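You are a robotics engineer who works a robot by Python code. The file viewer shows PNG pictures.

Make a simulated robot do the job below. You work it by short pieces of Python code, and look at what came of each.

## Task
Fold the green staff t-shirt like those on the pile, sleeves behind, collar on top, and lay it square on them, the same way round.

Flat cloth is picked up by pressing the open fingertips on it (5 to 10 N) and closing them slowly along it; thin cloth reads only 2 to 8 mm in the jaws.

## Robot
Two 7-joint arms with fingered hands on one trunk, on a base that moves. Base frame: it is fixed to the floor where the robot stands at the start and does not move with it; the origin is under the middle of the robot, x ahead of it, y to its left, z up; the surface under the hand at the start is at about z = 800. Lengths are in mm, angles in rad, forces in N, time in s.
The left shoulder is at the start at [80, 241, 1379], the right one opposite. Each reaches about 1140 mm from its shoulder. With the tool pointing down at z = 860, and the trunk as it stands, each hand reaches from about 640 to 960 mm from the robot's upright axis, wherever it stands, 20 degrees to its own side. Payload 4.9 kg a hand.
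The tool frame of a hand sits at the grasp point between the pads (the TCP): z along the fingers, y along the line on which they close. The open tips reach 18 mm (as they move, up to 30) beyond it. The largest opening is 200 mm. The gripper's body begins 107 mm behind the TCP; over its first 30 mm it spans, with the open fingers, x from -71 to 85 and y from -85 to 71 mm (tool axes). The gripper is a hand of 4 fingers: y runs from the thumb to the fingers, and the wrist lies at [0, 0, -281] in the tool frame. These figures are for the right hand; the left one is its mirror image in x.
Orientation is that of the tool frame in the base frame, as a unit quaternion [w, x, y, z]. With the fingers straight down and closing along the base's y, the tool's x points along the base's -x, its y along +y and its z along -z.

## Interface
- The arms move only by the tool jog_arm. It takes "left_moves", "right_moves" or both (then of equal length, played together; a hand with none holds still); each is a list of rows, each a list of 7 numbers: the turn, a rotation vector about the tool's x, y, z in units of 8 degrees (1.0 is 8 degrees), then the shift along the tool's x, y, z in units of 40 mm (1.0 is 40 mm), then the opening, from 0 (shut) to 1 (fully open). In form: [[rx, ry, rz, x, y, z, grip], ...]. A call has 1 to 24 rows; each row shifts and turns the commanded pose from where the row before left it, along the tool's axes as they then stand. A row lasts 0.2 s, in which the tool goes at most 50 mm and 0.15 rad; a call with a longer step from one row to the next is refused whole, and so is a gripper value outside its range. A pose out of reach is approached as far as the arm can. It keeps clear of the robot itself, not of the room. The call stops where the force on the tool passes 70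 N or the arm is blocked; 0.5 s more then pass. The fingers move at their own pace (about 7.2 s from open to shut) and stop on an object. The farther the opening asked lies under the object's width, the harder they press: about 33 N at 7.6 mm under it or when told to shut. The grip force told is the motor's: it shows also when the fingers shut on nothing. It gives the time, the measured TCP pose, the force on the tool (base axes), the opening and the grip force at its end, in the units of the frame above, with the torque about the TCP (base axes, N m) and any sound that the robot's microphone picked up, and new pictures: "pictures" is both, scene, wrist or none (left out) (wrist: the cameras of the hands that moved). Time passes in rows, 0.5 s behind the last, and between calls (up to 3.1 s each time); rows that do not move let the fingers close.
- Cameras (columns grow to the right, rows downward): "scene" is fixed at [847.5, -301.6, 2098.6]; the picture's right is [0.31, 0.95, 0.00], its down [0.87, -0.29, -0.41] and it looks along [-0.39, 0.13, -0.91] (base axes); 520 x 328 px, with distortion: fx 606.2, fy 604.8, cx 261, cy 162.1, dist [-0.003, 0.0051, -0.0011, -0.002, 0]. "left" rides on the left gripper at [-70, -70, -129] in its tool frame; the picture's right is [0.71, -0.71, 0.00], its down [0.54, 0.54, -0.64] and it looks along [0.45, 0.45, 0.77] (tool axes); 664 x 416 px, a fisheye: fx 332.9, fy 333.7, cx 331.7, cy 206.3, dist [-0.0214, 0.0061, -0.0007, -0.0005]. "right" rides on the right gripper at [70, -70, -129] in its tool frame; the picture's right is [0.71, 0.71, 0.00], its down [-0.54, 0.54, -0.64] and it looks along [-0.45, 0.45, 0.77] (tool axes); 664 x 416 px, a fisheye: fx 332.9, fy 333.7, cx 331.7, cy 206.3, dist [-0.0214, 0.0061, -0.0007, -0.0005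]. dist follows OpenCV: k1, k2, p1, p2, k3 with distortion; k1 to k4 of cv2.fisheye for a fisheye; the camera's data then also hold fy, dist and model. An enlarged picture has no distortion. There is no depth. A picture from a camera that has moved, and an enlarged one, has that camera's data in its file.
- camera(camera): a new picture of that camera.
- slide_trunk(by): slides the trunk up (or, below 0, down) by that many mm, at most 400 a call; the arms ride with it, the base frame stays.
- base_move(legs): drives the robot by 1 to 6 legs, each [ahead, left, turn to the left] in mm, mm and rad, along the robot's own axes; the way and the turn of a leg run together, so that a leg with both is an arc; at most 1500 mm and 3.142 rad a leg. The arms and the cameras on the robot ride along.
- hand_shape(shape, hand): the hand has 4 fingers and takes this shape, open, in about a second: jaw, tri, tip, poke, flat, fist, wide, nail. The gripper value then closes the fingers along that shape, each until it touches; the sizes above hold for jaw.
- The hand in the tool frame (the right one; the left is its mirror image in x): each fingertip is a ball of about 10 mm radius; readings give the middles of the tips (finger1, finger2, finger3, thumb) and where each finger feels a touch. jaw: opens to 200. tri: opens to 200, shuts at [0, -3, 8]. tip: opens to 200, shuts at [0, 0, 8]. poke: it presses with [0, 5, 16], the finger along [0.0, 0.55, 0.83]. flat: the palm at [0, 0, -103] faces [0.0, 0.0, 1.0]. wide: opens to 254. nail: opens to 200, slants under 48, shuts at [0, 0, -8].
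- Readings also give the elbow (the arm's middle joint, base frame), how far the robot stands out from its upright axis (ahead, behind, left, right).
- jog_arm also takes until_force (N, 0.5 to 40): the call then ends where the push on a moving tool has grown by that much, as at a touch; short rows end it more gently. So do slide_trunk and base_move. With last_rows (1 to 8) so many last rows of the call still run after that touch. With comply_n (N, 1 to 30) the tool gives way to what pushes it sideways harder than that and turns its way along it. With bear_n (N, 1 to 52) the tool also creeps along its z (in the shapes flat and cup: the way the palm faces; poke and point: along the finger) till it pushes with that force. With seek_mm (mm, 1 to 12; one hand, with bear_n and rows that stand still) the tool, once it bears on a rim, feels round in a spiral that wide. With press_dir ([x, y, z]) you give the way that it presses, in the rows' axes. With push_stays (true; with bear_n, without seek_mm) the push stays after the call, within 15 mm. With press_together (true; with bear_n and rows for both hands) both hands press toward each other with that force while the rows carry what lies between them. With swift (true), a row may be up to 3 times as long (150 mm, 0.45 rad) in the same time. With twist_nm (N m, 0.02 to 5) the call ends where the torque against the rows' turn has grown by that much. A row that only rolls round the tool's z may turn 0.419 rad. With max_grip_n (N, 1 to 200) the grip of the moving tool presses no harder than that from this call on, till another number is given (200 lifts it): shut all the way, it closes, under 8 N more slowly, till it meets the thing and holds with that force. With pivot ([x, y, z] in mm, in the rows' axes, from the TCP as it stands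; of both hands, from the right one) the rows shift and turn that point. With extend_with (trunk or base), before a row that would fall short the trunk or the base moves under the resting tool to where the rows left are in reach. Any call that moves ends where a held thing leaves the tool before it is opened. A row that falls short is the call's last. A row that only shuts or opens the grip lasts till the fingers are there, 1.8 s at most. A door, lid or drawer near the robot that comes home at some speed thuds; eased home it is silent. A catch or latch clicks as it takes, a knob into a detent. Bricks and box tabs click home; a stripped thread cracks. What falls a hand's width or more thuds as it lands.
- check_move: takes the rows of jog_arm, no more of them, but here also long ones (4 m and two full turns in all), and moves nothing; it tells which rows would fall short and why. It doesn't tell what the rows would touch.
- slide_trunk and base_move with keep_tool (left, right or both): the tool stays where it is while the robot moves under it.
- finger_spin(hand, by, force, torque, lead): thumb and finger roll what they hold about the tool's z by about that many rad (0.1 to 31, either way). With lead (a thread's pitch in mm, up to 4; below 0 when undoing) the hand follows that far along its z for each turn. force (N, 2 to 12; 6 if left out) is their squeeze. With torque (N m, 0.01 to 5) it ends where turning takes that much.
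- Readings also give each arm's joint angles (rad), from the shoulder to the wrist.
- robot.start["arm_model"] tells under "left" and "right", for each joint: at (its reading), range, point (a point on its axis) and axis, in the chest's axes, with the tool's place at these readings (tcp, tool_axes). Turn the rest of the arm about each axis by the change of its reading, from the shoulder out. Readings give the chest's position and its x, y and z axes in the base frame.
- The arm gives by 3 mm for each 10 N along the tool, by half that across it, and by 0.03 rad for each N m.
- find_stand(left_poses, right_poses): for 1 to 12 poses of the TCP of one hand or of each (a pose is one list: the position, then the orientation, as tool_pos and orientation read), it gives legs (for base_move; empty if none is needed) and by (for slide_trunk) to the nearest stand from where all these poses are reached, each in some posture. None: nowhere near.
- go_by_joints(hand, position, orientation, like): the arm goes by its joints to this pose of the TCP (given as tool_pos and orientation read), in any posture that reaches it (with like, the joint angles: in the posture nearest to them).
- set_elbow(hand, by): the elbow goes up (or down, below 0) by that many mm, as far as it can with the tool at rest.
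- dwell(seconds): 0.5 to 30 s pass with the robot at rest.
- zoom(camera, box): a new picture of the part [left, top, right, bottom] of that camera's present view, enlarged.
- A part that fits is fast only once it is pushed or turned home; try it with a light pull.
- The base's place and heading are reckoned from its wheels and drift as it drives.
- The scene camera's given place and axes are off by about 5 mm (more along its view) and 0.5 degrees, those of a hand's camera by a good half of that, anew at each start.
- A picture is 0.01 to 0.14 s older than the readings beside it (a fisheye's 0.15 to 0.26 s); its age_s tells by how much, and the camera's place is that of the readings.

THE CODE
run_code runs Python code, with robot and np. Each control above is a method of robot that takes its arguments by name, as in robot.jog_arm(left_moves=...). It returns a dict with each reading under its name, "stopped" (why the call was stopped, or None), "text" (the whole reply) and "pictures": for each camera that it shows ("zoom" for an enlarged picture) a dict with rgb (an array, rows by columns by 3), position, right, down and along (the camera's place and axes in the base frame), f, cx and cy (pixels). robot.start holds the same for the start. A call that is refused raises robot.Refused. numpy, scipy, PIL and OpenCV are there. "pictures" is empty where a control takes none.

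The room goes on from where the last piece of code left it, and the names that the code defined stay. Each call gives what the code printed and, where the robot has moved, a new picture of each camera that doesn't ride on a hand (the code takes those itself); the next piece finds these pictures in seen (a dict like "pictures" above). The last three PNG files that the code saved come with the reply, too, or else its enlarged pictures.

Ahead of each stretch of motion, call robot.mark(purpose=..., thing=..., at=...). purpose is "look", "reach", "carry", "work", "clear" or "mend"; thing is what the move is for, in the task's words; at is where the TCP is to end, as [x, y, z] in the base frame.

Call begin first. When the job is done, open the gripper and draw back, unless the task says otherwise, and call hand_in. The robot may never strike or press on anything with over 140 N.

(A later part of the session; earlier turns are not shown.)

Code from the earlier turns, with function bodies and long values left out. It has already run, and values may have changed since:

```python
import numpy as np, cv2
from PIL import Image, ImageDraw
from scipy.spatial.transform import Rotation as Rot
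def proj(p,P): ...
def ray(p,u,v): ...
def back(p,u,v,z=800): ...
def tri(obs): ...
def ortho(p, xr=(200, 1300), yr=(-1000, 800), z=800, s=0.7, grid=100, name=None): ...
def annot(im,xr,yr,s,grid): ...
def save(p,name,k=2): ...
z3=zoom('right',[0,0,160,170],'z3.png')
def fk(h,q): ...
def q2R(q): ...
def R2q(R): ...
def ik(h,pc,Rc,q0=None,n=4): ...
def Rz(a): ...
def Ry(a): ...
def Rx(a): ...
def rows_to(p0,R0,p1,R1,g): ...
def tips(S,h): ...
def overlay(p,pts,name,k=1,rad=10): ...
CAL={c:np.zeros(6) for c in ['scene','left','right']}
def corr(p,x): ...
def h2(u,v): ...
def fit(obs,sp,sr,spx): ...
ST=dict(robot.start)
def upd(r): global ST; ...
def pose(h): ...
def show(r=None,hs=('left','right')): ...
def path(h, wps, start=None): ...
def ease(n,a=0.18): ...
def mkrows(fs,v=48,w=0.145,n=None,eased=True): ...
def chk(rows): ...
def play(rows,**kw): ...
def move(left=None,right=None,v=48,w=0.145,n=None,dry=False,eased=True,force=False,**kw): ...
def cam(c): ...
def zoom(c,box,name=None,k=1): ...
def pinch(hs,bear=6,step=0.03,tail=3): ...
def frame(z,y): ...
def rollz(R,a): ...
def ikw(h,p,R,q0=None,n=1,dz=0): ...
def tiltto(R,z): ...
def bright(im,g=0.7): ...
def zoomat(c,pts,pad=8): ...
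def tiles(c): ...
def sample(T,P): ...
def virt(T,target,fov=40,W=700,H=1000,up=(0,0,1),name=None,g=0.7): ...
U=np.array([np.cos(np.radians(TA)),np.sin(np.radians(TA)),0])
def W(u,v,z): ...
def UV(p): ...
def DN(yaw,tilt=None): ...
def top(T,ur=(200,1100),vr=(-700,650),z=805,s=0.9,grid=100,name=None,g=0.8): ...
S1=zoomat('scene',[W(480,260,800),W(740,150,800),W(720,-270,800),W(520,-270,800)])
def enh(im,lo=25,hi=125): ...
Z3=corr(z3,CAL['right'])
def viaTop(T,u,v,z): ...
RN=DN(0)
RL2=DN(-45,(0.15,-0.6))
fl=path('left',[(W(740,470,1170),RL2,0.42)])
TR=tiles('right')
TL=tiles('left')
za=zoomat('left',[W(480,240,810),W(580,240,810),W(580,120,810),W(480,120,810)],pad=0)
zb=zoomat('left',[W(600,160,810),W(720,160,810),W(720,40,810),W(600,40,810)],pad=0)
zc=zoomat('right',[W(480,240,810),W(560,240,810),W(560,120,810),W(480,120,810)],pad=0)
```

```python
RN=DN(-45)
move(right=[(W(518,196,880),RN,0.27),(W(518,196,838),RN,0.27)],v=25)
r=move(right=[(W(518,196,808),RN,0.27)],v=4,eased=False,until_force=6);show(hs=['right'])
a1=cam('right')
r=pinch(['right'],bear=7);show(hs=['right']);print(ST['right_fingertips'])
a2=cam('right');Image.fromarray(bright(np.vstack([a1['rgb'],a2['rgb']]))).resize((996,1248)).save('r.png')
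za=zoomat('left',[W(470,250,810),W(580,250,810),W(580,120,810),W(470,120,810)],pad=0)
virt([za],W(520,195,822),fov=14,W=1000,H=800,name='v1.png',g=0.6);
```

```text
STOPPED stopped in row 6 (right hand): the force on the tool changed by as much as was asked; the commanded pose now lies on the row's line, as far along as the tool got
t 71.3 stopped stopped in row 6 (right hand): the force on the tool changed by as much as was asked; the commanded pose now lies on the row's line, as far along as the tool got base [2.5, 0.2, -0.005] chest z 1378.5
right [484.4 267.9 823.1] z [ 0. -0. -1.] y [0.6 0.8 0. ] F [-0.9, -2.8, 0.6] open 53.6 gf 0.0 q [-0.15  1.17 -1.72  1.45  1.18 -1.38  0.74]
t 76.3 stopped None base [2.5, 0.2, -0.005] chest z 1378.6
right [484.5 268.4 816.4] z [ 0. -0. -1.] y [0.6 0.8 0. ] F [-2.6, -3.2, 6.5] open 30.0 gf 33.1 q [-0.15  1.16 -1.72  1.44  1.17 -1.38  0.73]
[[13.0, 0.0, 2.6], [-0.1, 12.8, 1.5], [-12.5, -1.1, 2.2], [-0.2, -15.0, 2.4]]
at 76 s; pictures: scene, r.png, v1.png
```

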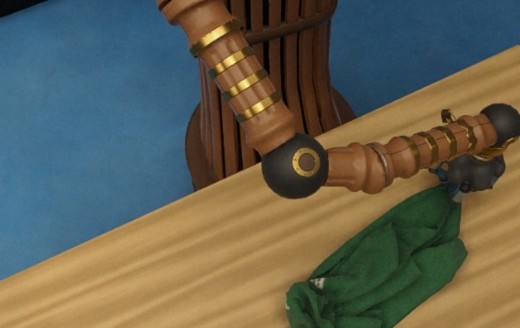

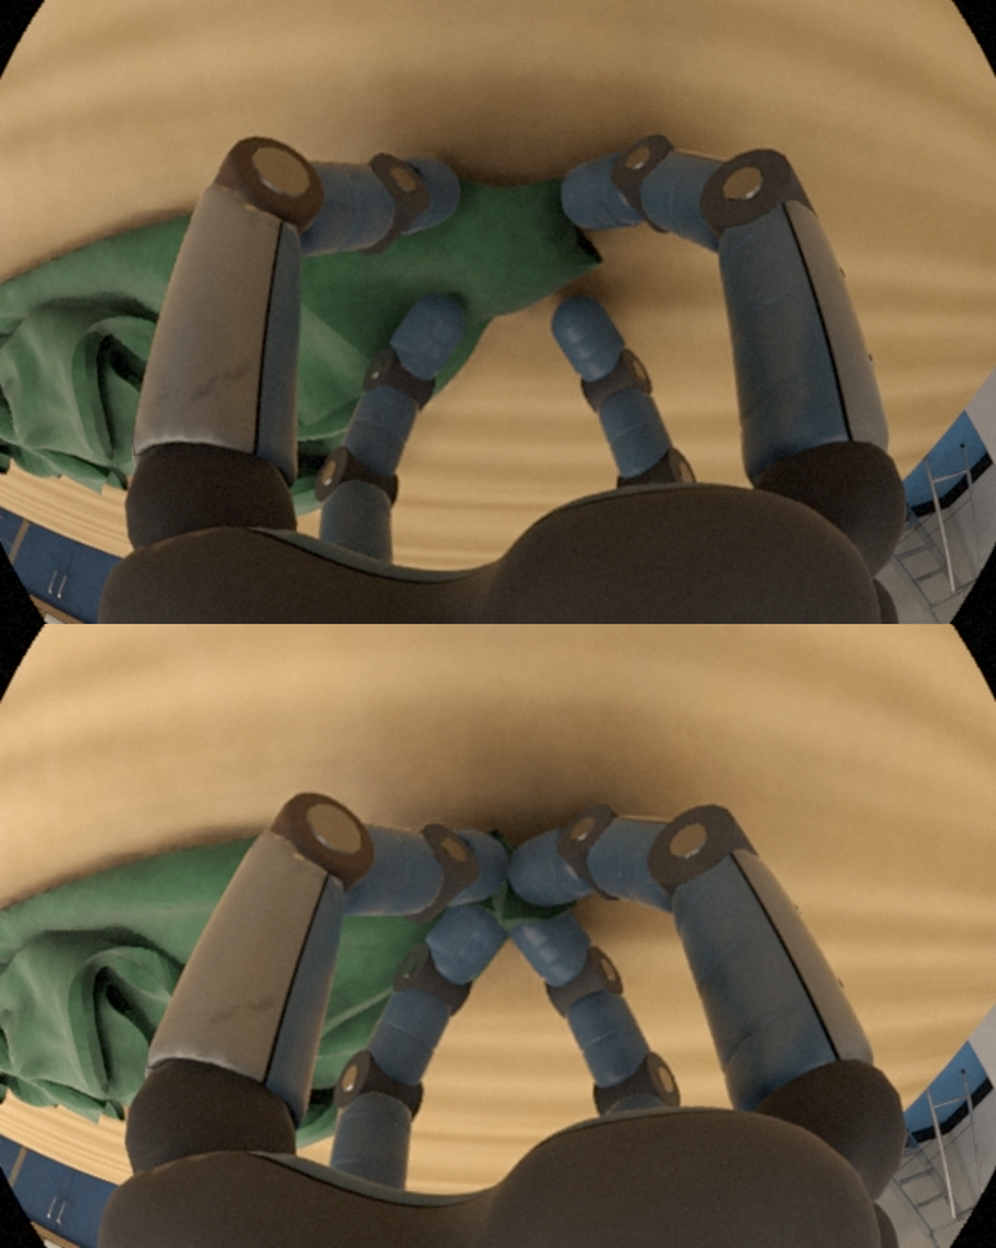

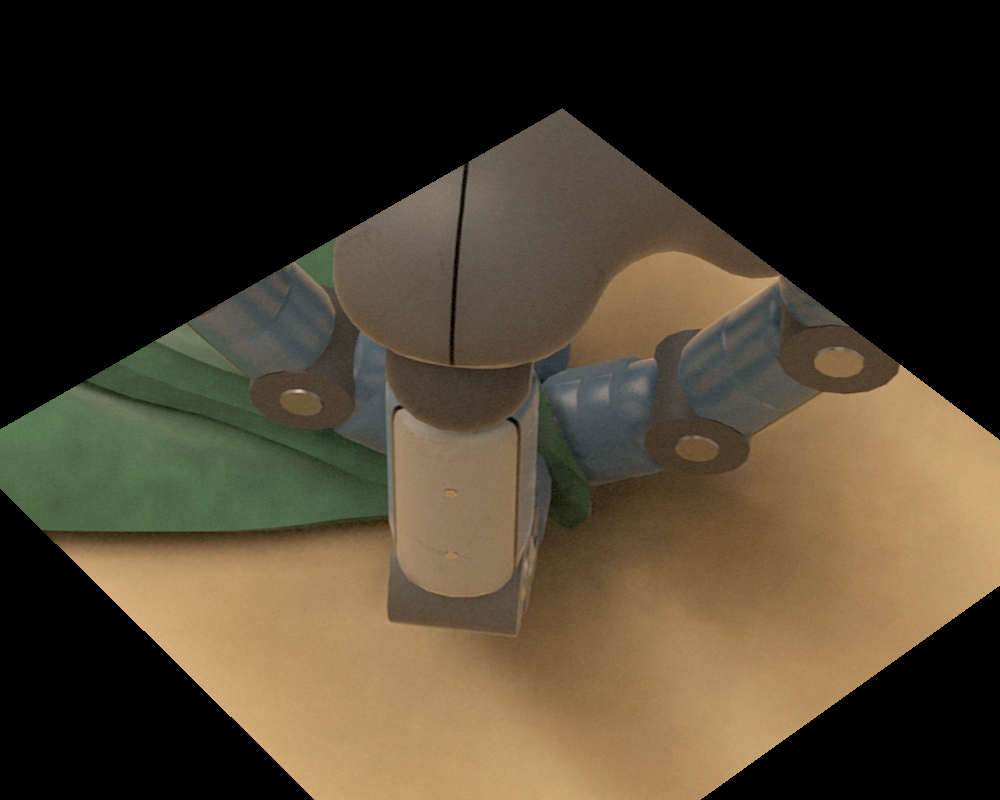

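```python
robot.mark(purpose='carry',thing='green staff t-shirt (hang it from the hem corner)',at=[float(x) for x in W(620,20,1300).round()])
RL3=DN(-45,(0.25,-1.6))
RR2=DN(-45,(0.2,0.25))
print(ikw('left',W(700,400,1130),RL3),ikw('right',W(620,20,1300),RR2))
r=move(right=[(W(525,180,900),RN,0),(W(620,20,1300),RR2,0)],left=[(W(700,400,1130),RL3,0.42)],v=28);show()
TL=tiles('left');V1=virt(TL,W(620,0,1030),fov=70,W=900,H=1000,name='v1.png')
save(cam('right'),'r.png',1.5)
S1=zoom('scene',[250,120,520,328],'z2.png',2)
```

```text
(np.float64(0.0), array([ 1.43,  1.06, -1.17,  1.49,  2.  , -1.6 ,  0.98]), 0.41) (np.float64(0.0), array([ 0.32,  1.57, -1.14,  1.83,  1.54, -1.71,  0.57]), 0.3)
t 81.4 stopped None base [2.5, 0.2, -0.005] chest z 1376.5
left [ 635.7  496.9 1129.5] z [ 0.26 -0.81 -0.52] y [ 0.68  0.54 -0.5 ] F [-1.3, 0.8, -1.0] open 84.4 gf 0.1 q [ 1.44  1.06 -1.16  1.5   2.   -1.6   0.98]
right [ 611.2  109.8 1296.7] z [ 0.15  0.26 -0.95] y [0.57 0.76 0.3 ] F [-0.9, -1.5, -2.2] open 29.6 gf 33.1 q [ 0.33  1.6  -1.17  1.85  1.57 -1.67  0.58]
at 85 s; pictures: scene, v1.png, r.png, z2.png
```

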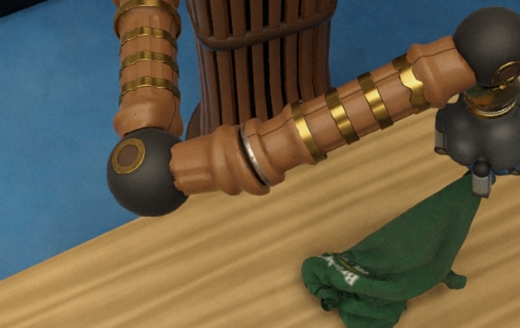

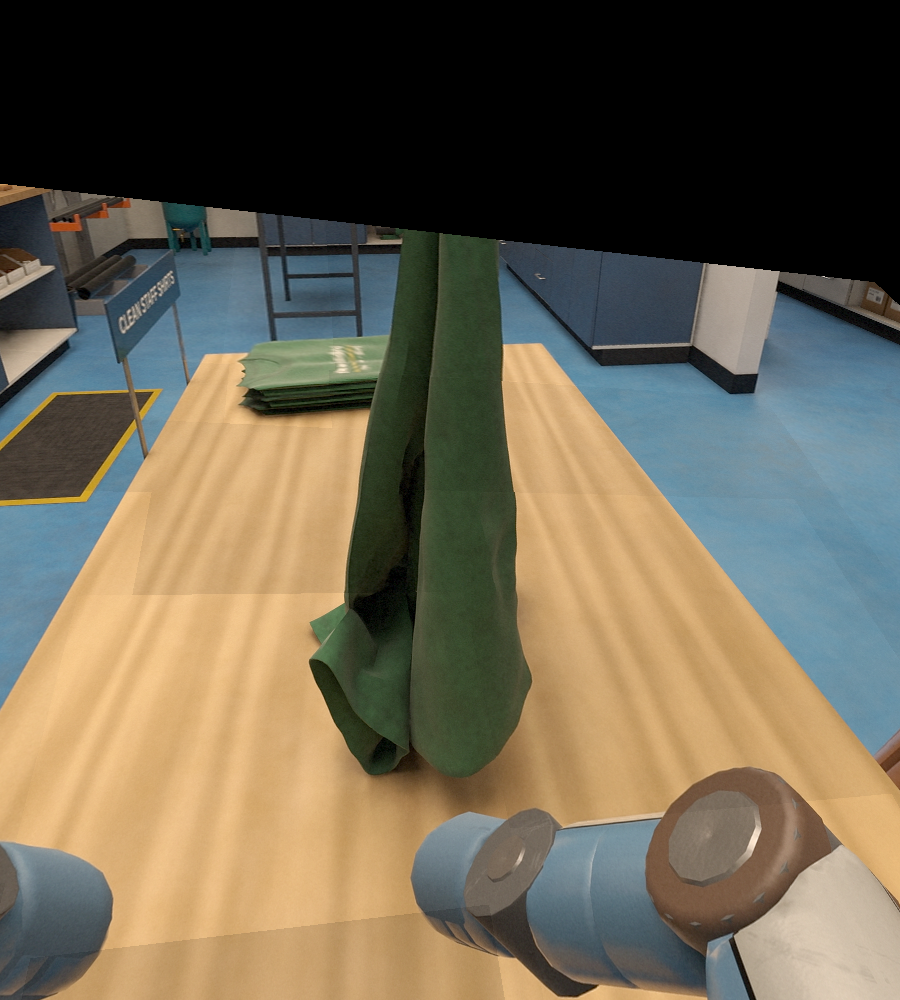

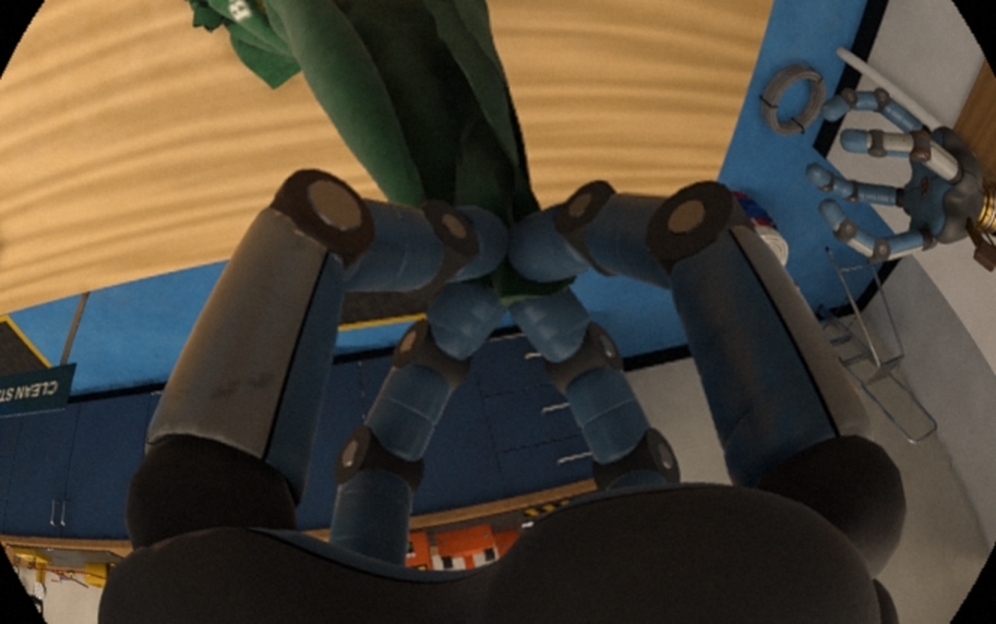

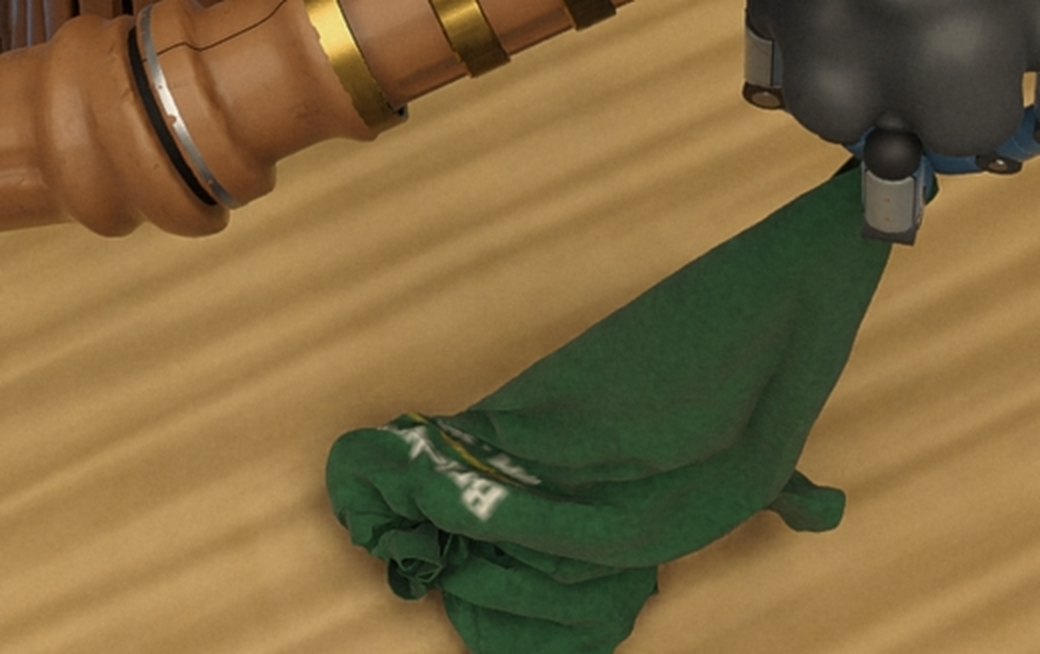

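```python
RR3=DN(-45,(0.7,0.5))
RL4=DN(-45,(0.4,-3.0))
print(ikw('right',W(650,0,1610),RR3),ikw('left',W(710,380,1150),RL4))
robot.mark(purpose='carry',thing='green staff t-shirt (hang it from the hem corner)',at=[float(x) for x in W(650,0,1610).round()])
r=move(right=[(W(650,0,1610),RR3,0)],left=[(W(710,380,1150),RL4,0.42)],v=32);show()
TL=tiles('left');V1=virt(TL,W(650,0,1080),fov=70,W=900,H=1000,name='v1.png',g=0.6)
TR=tiles('right');V2=virt(TR,W(650,0,1080),fov=50,W=900,H=900,up=U,name='v2.png',g=0.6)
S1=zoom('scene',[300,120,520,328],'z2.png',2)
```

```text
(np.float64(0.0), array([ 0.31,  1.87, -0.79,  1.62,  1.51, -1.74,  0.45]), 0.27) (np.float64(0.0), array([ 1.38,  0.99, -1.1 ,  1.41,  2.14, -1.61,  0.94]), 0.4)
t 87.7 stopped None base [2.5, 0.2, -0.005] chest z 1379.3
left [ 647.1  478.6 1150.1] z [ 0.25 -0.91 -0.32] y [ 0.71  0.4  -0.58] F [-1.3, 0.9, -2.4] open 84.4 gf 0.0 q [ 1.39  0.99 -1.1   1.41  2.14 -1.62  0.94]
right [ 643.7   93.6 1609.9] z [ 0.47  0.45 -0.76] y [0.43 0.64 0.64] F [-1.5, -2.3, -1.0] open 29.2 gf 33.0 q [ 0.35  1.92 -0.83  1.64  1.56 -1.69  0.47]
at 93 s; pictures: scene, v1.png, v2.png, z2.png
```

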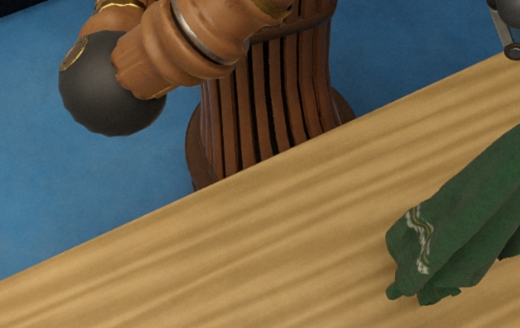

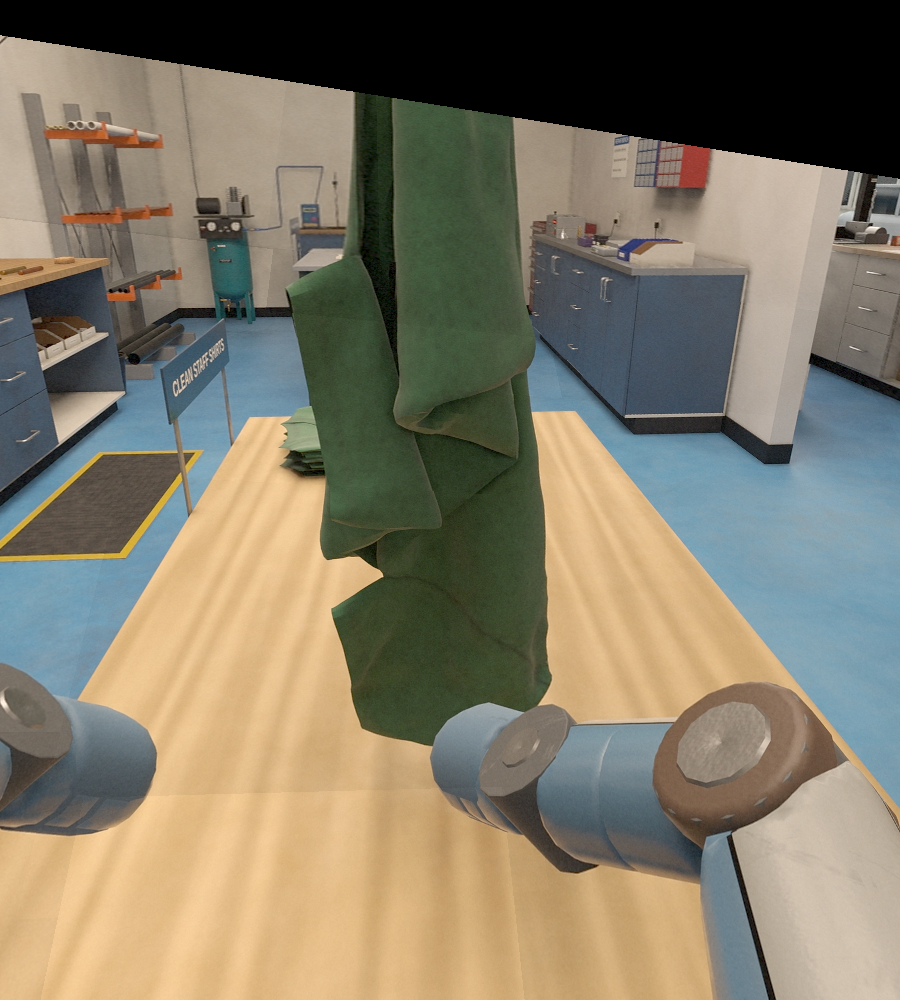

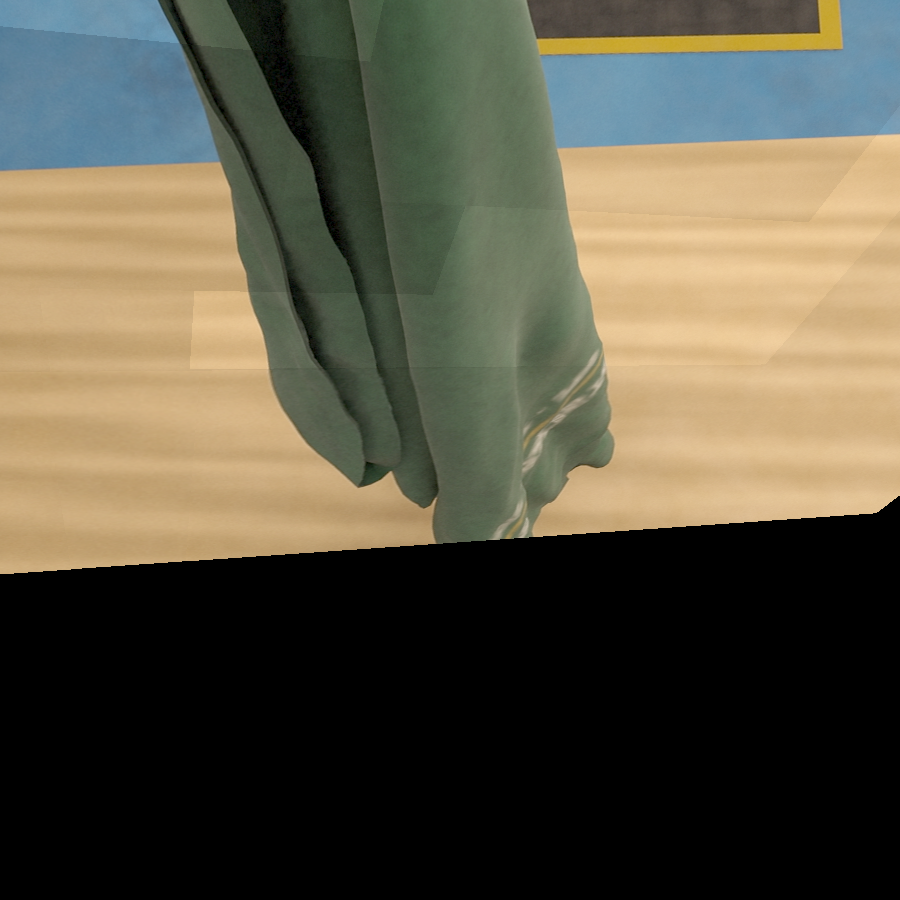

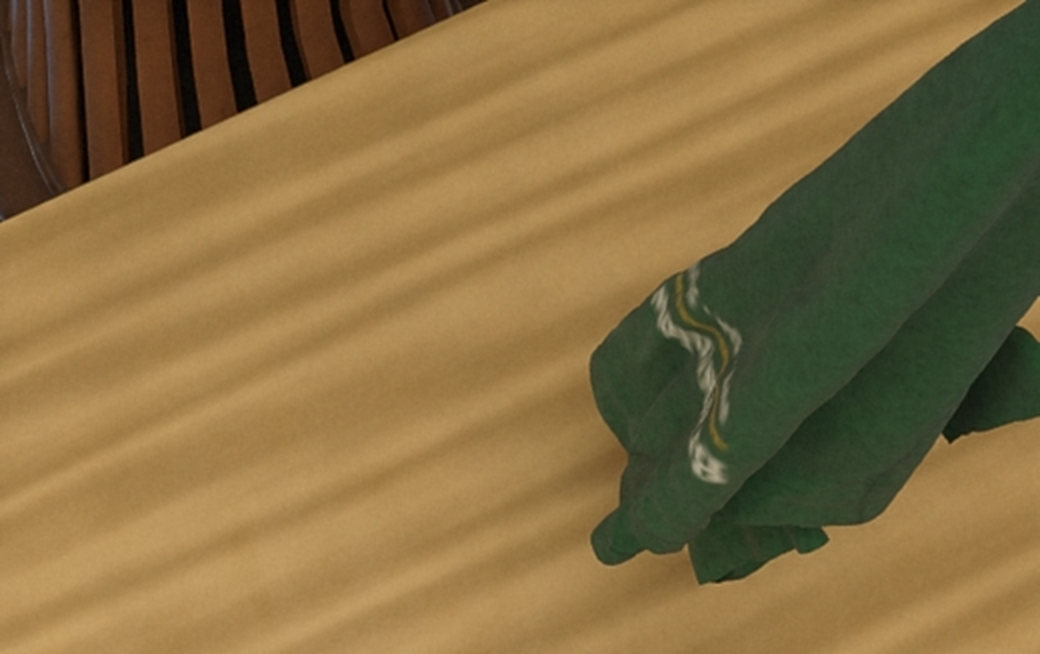

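```python
za=zoomat('left',[W(560,60,1220),W(720,60,1220),W(560,60,1020),W(720,60,1020)],pad=0)
V3=virt(TL+[za],W(635,50,1120),fov=26,W=900,H=1000,name='v1.png',g=0.5)
zb=zoomat('right',[W(580,0,1130),W(680,0,1130),W(580,120,1130),W(680,120,1130)],pad=0)
V4=virt(TR+[zb],W(630,50,1130),fov=20,W=900,H=900,up=U,name='v2.png',g=0.5)
print(UV(TL[0]['position']),UV(TR[0]['position']))
for a_,b_ in [((533,360),(360,485)),((400,420),(270,370)),((515,455),(400,455)),((515,455),(425,505))]:
    X,res=tri([(V1,*a_),(V2,*b_)]);print(a_,b_,UV(X),np.round(res,1))
```

```text
[ 685.1  470.1 1284.6] [ 503.7  -42.5 1657. ]
(533, 360) (360, 485) [ 603.3   37.5 1189. ] [1.8 1.8]
(400, 420) (270, 370) [ 679.8   91.7 1167.1] [4.9 4.9]
(515, 455) (400, 455) [ 622.1   27.9 1127.3] [13.5 13.5]
(515, 455) (425, 505) [ 607.2   11.8 1117.7] [1.1 1.1]
at 98 s; pictures: v1.png, v2.png
```

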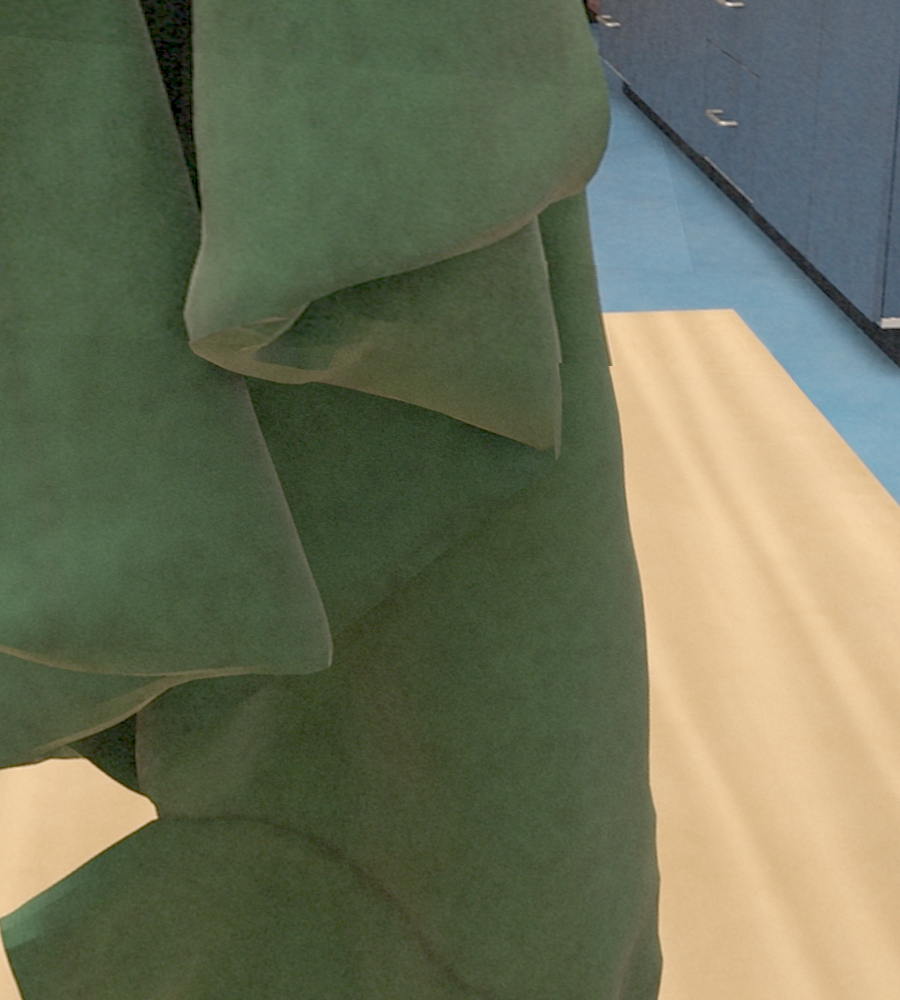

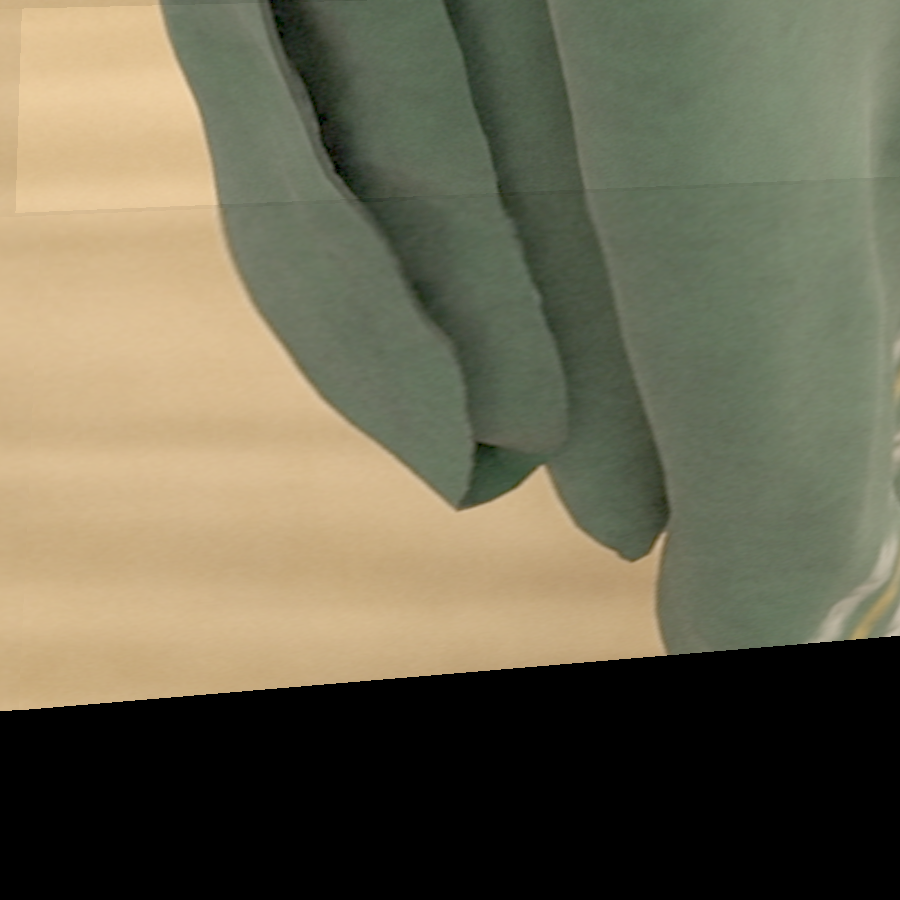

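```python
def HZ(az,el=0,roll=0):
    # left hand, camera on top, pointing at azimuth az (table axes), el above the horizontal
    z=W(np.cos(np.radians(az))*np.cos(np.radians(el)),np.sin(np.radians(az))*np.cos(np.radians(el)),np.sin(np.radians(el)))
    R=frame(z,(0,0,-1))   # y down
    return R@Rz(-45+roll) if False else R@Rz(45+roll)
R_=HZ(-62,-5);print((R_@np.array([-70,-70,-129])).round(),R_[:,2].round(2),np.degrees(Rot.from_matrix(pose('left')[1].T@R_).magnitude()))
RR4=DN(-45,(0.8,0.5))@Rz(100)
print(ikw('left',W(585,250,1235),R_),ikw('right',W(650,0,1660),RR4))
move(right=[(W(650,0,1660),RR4,0)],left=[(W(585,250,1235),R_,0.3)],w=0.09,dry=True)
```

```text
[-71.  97. 110.] [ 0.59 -0.8  -0.09] 27.126598744379717
(np.float64(0.0), array([ 1.82,  0.54, -1.21,  2.25,  1.86, -1.27,  1.62]), 0.05) (np.float64(0.0), array([ 0.32,  1.97, -0.8 ,  1.56,  1.52, -1.72,  2.16]), 0.19)
rows 23 ok
at 101 s; pictures: scene
```

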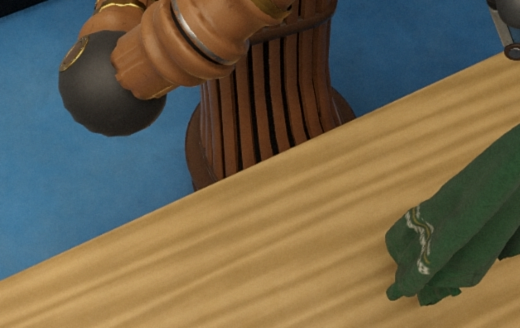

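```python
robot.mark(purpose='reach',thing='green staff t-shirt (second hem corner)',at=[float(x) for x in W(735,25,1235).round()])
move(right=[(W(690,-20,1655),RR4,0)],left=[(W(630,230,1230),R_,0.3)],w=0.09);show()
TL=tiles('left');V1=virt(TL,W(710,0,1180),fov=55,W=900,H=1000,name='v1.png',g=0.55)
TR=tiles('right');V2=virt(TR,W(700,0,1200),fov=40,W=900,H=900,up=U,name='v2.png',g=0.55)
print(UV(TL[0]['position']),UV(TR[0]['position']))
```

```text
t 106.7 stopped None base [2.5, 0.2, -0.005] chest z 1378.7
left [ 590.4  318.  1229.8] z [ 0.59 -0.8  -0.09] y [ 0.53  0.47 -0.7 ] F [-0.6, 0.8, -2.6] open 61.4 gf 0.1 q [ 1.72  0.63 -1.25  2.19  1.85 -1.14  1.59]
right [ 685.    78.8 1654.8] z [ 0.52  0.45 -0.73] y [ 0.68 -0.74  0.03] F [-1.1, -5.1, -1.5] open 29.2 gf 33.1 q [ 0.33  1.96 -0.81  1.49  1.51 -1.69  2.09]
[ 572.9  335.7 1340.2] [ 611.2   16.  1789.3]
at 111 s; pictures: scene, v1.png, v2.png
```

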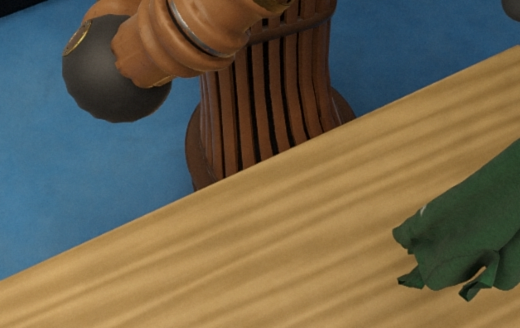

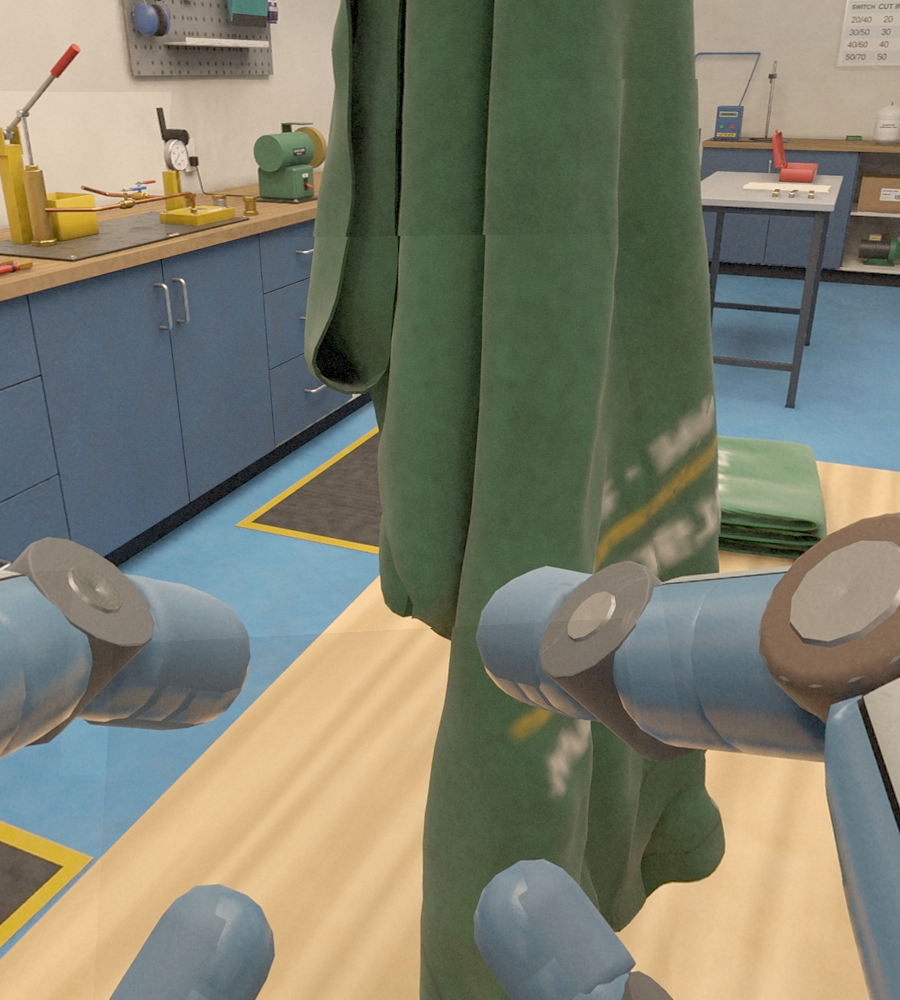

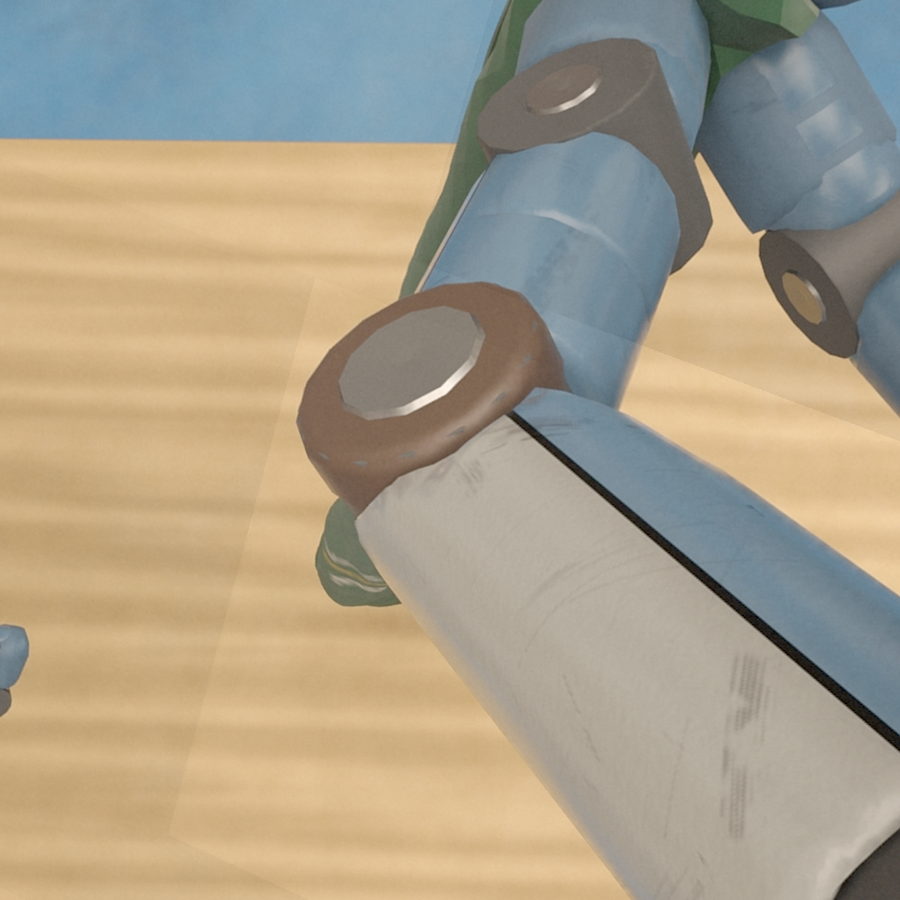

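```python
def look(c,target,half=60,fov=None,name=None,g=0.55,Wd=800,H=800,up=(0,0,1)):
    t=np.array(target,float);pts=[t+half*np.array(d) for d in [(1,0,0),(-1,0,0),(0,1,0),(0,-1,0),(0,0,1),(0,0,-1)]]
    z=zoomat(c,pts,pad=4);D=np.linalg.norm(t-z['position'])
    return virt([zoom(c,[0,0,664,416] if c!='scene' else [0,0,520,328]),z],t,fov=fov or 2*np.degrees(np.arctan(half/D)),W=Wd,H=H,up=up,name=name,g=g)
d=ray(V1,345,392);o=V1['position'];pr=pose('right')[0]
for t in (300,330,360,390,420): X=o+d*t;print(t,UV(X),np.linalg.norm(X-pr).round())
X=o+d*360
A1=look('left',X,60,name='v1.png');print(robot.camera(camera='left')['clock'])
A2=look('left',X,60,name='v2.png');print(robot.camera(camera='left')['clock'])
```

```text
300 [ 710.5   84.5 1250.9] 418.0
330 [ 724.3   59.4 1242. ] 422.0
360 [ 738.    34.3 1233.1] 428.0
390 [ 751.8    9.1 1224.1] 436.0
420 [ 765.5  -16.  1215.2] 446.0
Traceback (most recent call last):
  File "code37", line 9, in <module>
    A1=look('left',X,60,name='v1.png');print(robot.camera(camera='left')['clock'])
                                             ~~~~~~~~~~~~~~~~~~~~~~~~~~~^^^^^^^^^
KeyError: 'clock'
at 111 s; pictures: v1.png
```

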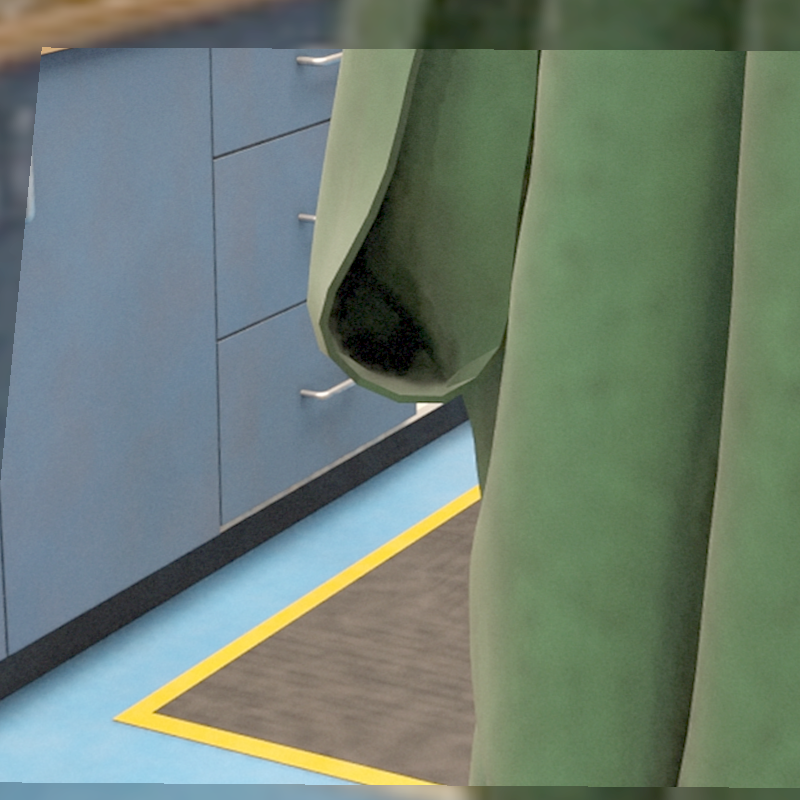

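```python
R_=HZ(-53,0)
move(left=[(W(692,124,1229),R_,0.15)],v=25);show(hs=['left']);print(ST['left_fingertips'])
A2=look('left',W(735,40,1235),60,name='v2.png')
```

```text
t 112.5 stopped None base [2.5, 0.2, -0.005] chest z 1378.0
left [ 667.2  223.  1229.9] z [ 0.71 -0.7   0.  ] y [ 0.5   0.5  -0.71] F [-1.8, 0.8, -3.6] open 29.6 gf 0.1 q [ 1.52  0.47 -1.29  2.25  1.43 -0.9   1.78]
[[-17.6, 0.1, 5.4], [0.0, 17.7, 5.4], [18.0, -0.8, 4.3], [-0.3, -20.5, 6.8]]
at 113 s; pictures: scene, v2.png
```

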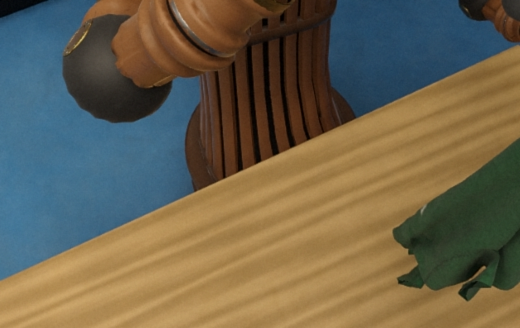

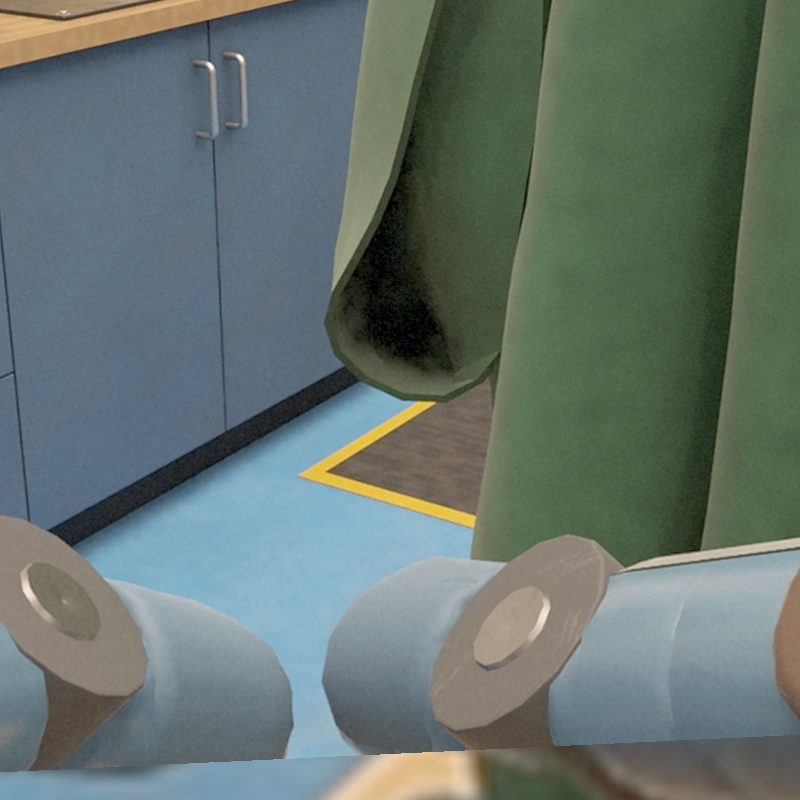

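```python
for nm,a_,b_ in [('left',(320,322),(326,322)),('bottomL',(400,402),(408,400)),('bottomR',(443,402),(442,401)),('right',(500,350),(497,356))]:
    X,res=tri([(A1,*a_),(A2,*b_)]);print(nm,UV(X),np.round(res,1),(pose('left')[1].T@(X-pose('left')[0])).round(1))
upd(robot.dwell(seconds=0.5));print(ST['left_opening'],ST['left_fingertips'],ST['right_opening'],ST['right_fingertips'])
overlay(cam('left'),tips(ST,'left'),'l.png',2)
```

```text
left [ 747.3   41.7 1245.7] [0.2 0.2] [ -6.6 -15.5  99. ]
bottomL [ 737.8   34.  1232.5] [0.4 0.4] [ 11.4 -14.9  99.5]
bottomR [ 729.9   36.  1234.5] [0.1 0.1] [ 13.5 -19.8  93.1]
right [ 720.5   36.4 1243.9] [0.1 0.1] [ 12.  -31.7  87.1]
29.6 [[-24.9, -0.3, 8.3], [0.0, 23.5, 8.4], [23.9, 0.4, 8.4], [-0.1, -25.0, 7.5]] 29.2 [[11.6, -1.3, 0.5], [0.0, 13.4, 1.4], [-13.2, -0.4, 1.8], [-0.3, -14.0, 3.4]]
at 117 s; pictures: scene, l.png
```

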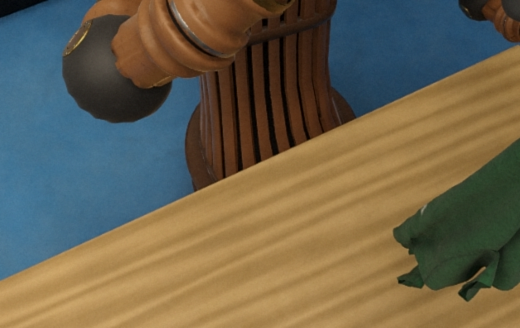

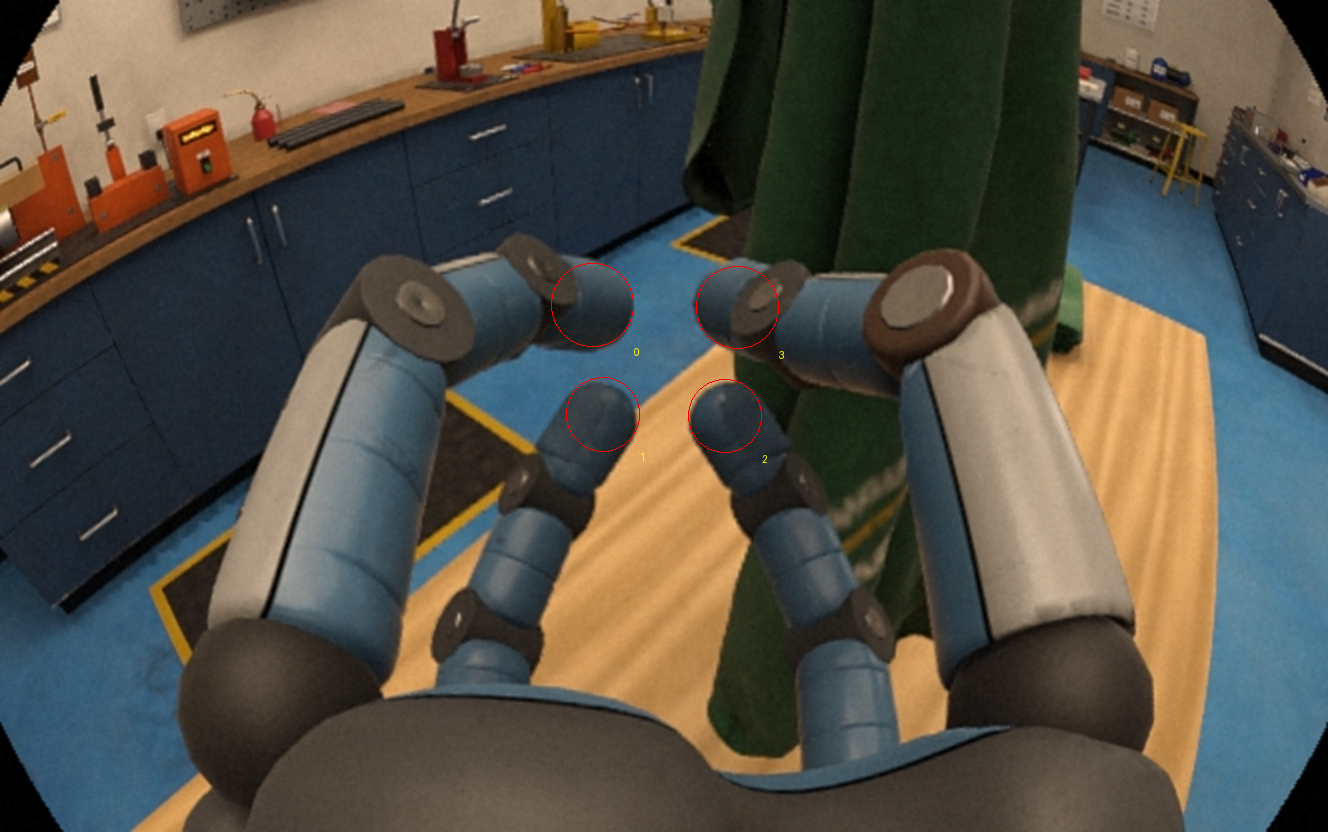

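```python
p,R=pose('left')
move(left=[(p+R@np.array([1,2,114]),R,0.15)],v=14);show(hs=['left'])
p,R=pose('left');look('left',p+R@np.array([0,0,10]),70,name='v1.png');
```

```text
t 122.3 stopped None base [2.5, 0.2, -0.005] chest z 1378.8
left [ 749.5  143.4 1227.7] z [ 0.71 -0.7   0.  ] y [ 0.5   0.5  -0.71] F [-0.2, 1.3, -2.3] open 29.6 gf 0.2 q [ 1.18  0.57 -1.21  2.11  1.23 -0.71  1.92]
at 123 s; pictures: scene, v1.png
```

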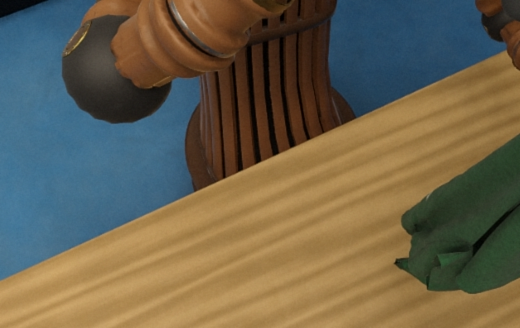

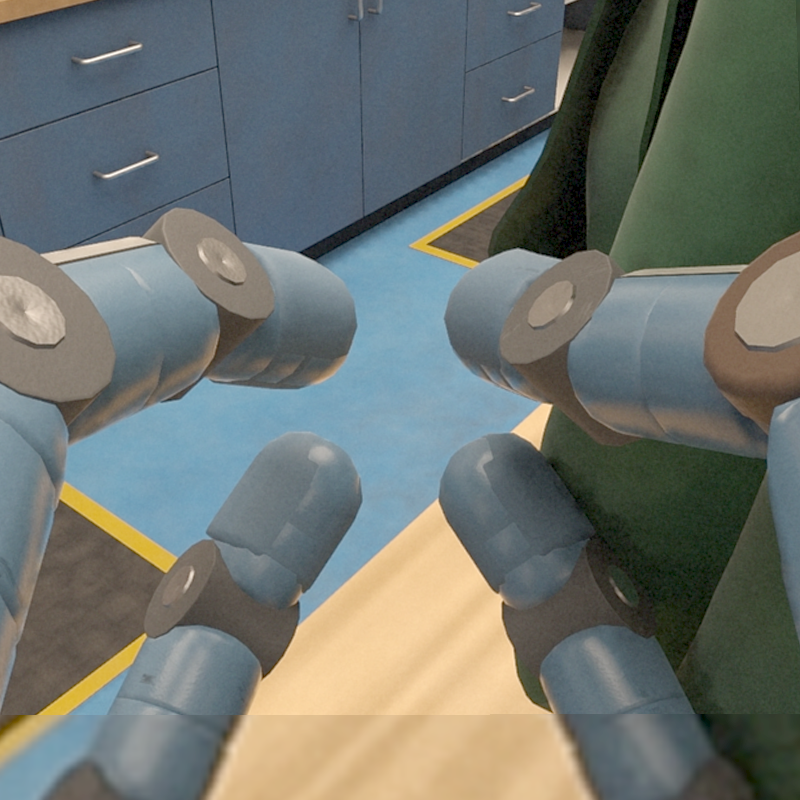

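```python
TL=tiles('left');p,R=pose('left');V1=virt(TL,p+R@np.array([0,0,80])+[0,0,30],fov=75,W=1000,H=1000,name='v1.png',g=0.55)
TR=tiles('right');V2=virt(TR,W(740,20,1230),fov=40,W=900,H=900,up=U,name='v2.png',g=0.55)
S1=zoom('scene',[370,140,520,310],'z2.png',2)
```

```text
at 125 s; pictures: v1.png, v2.png, z2.png
```

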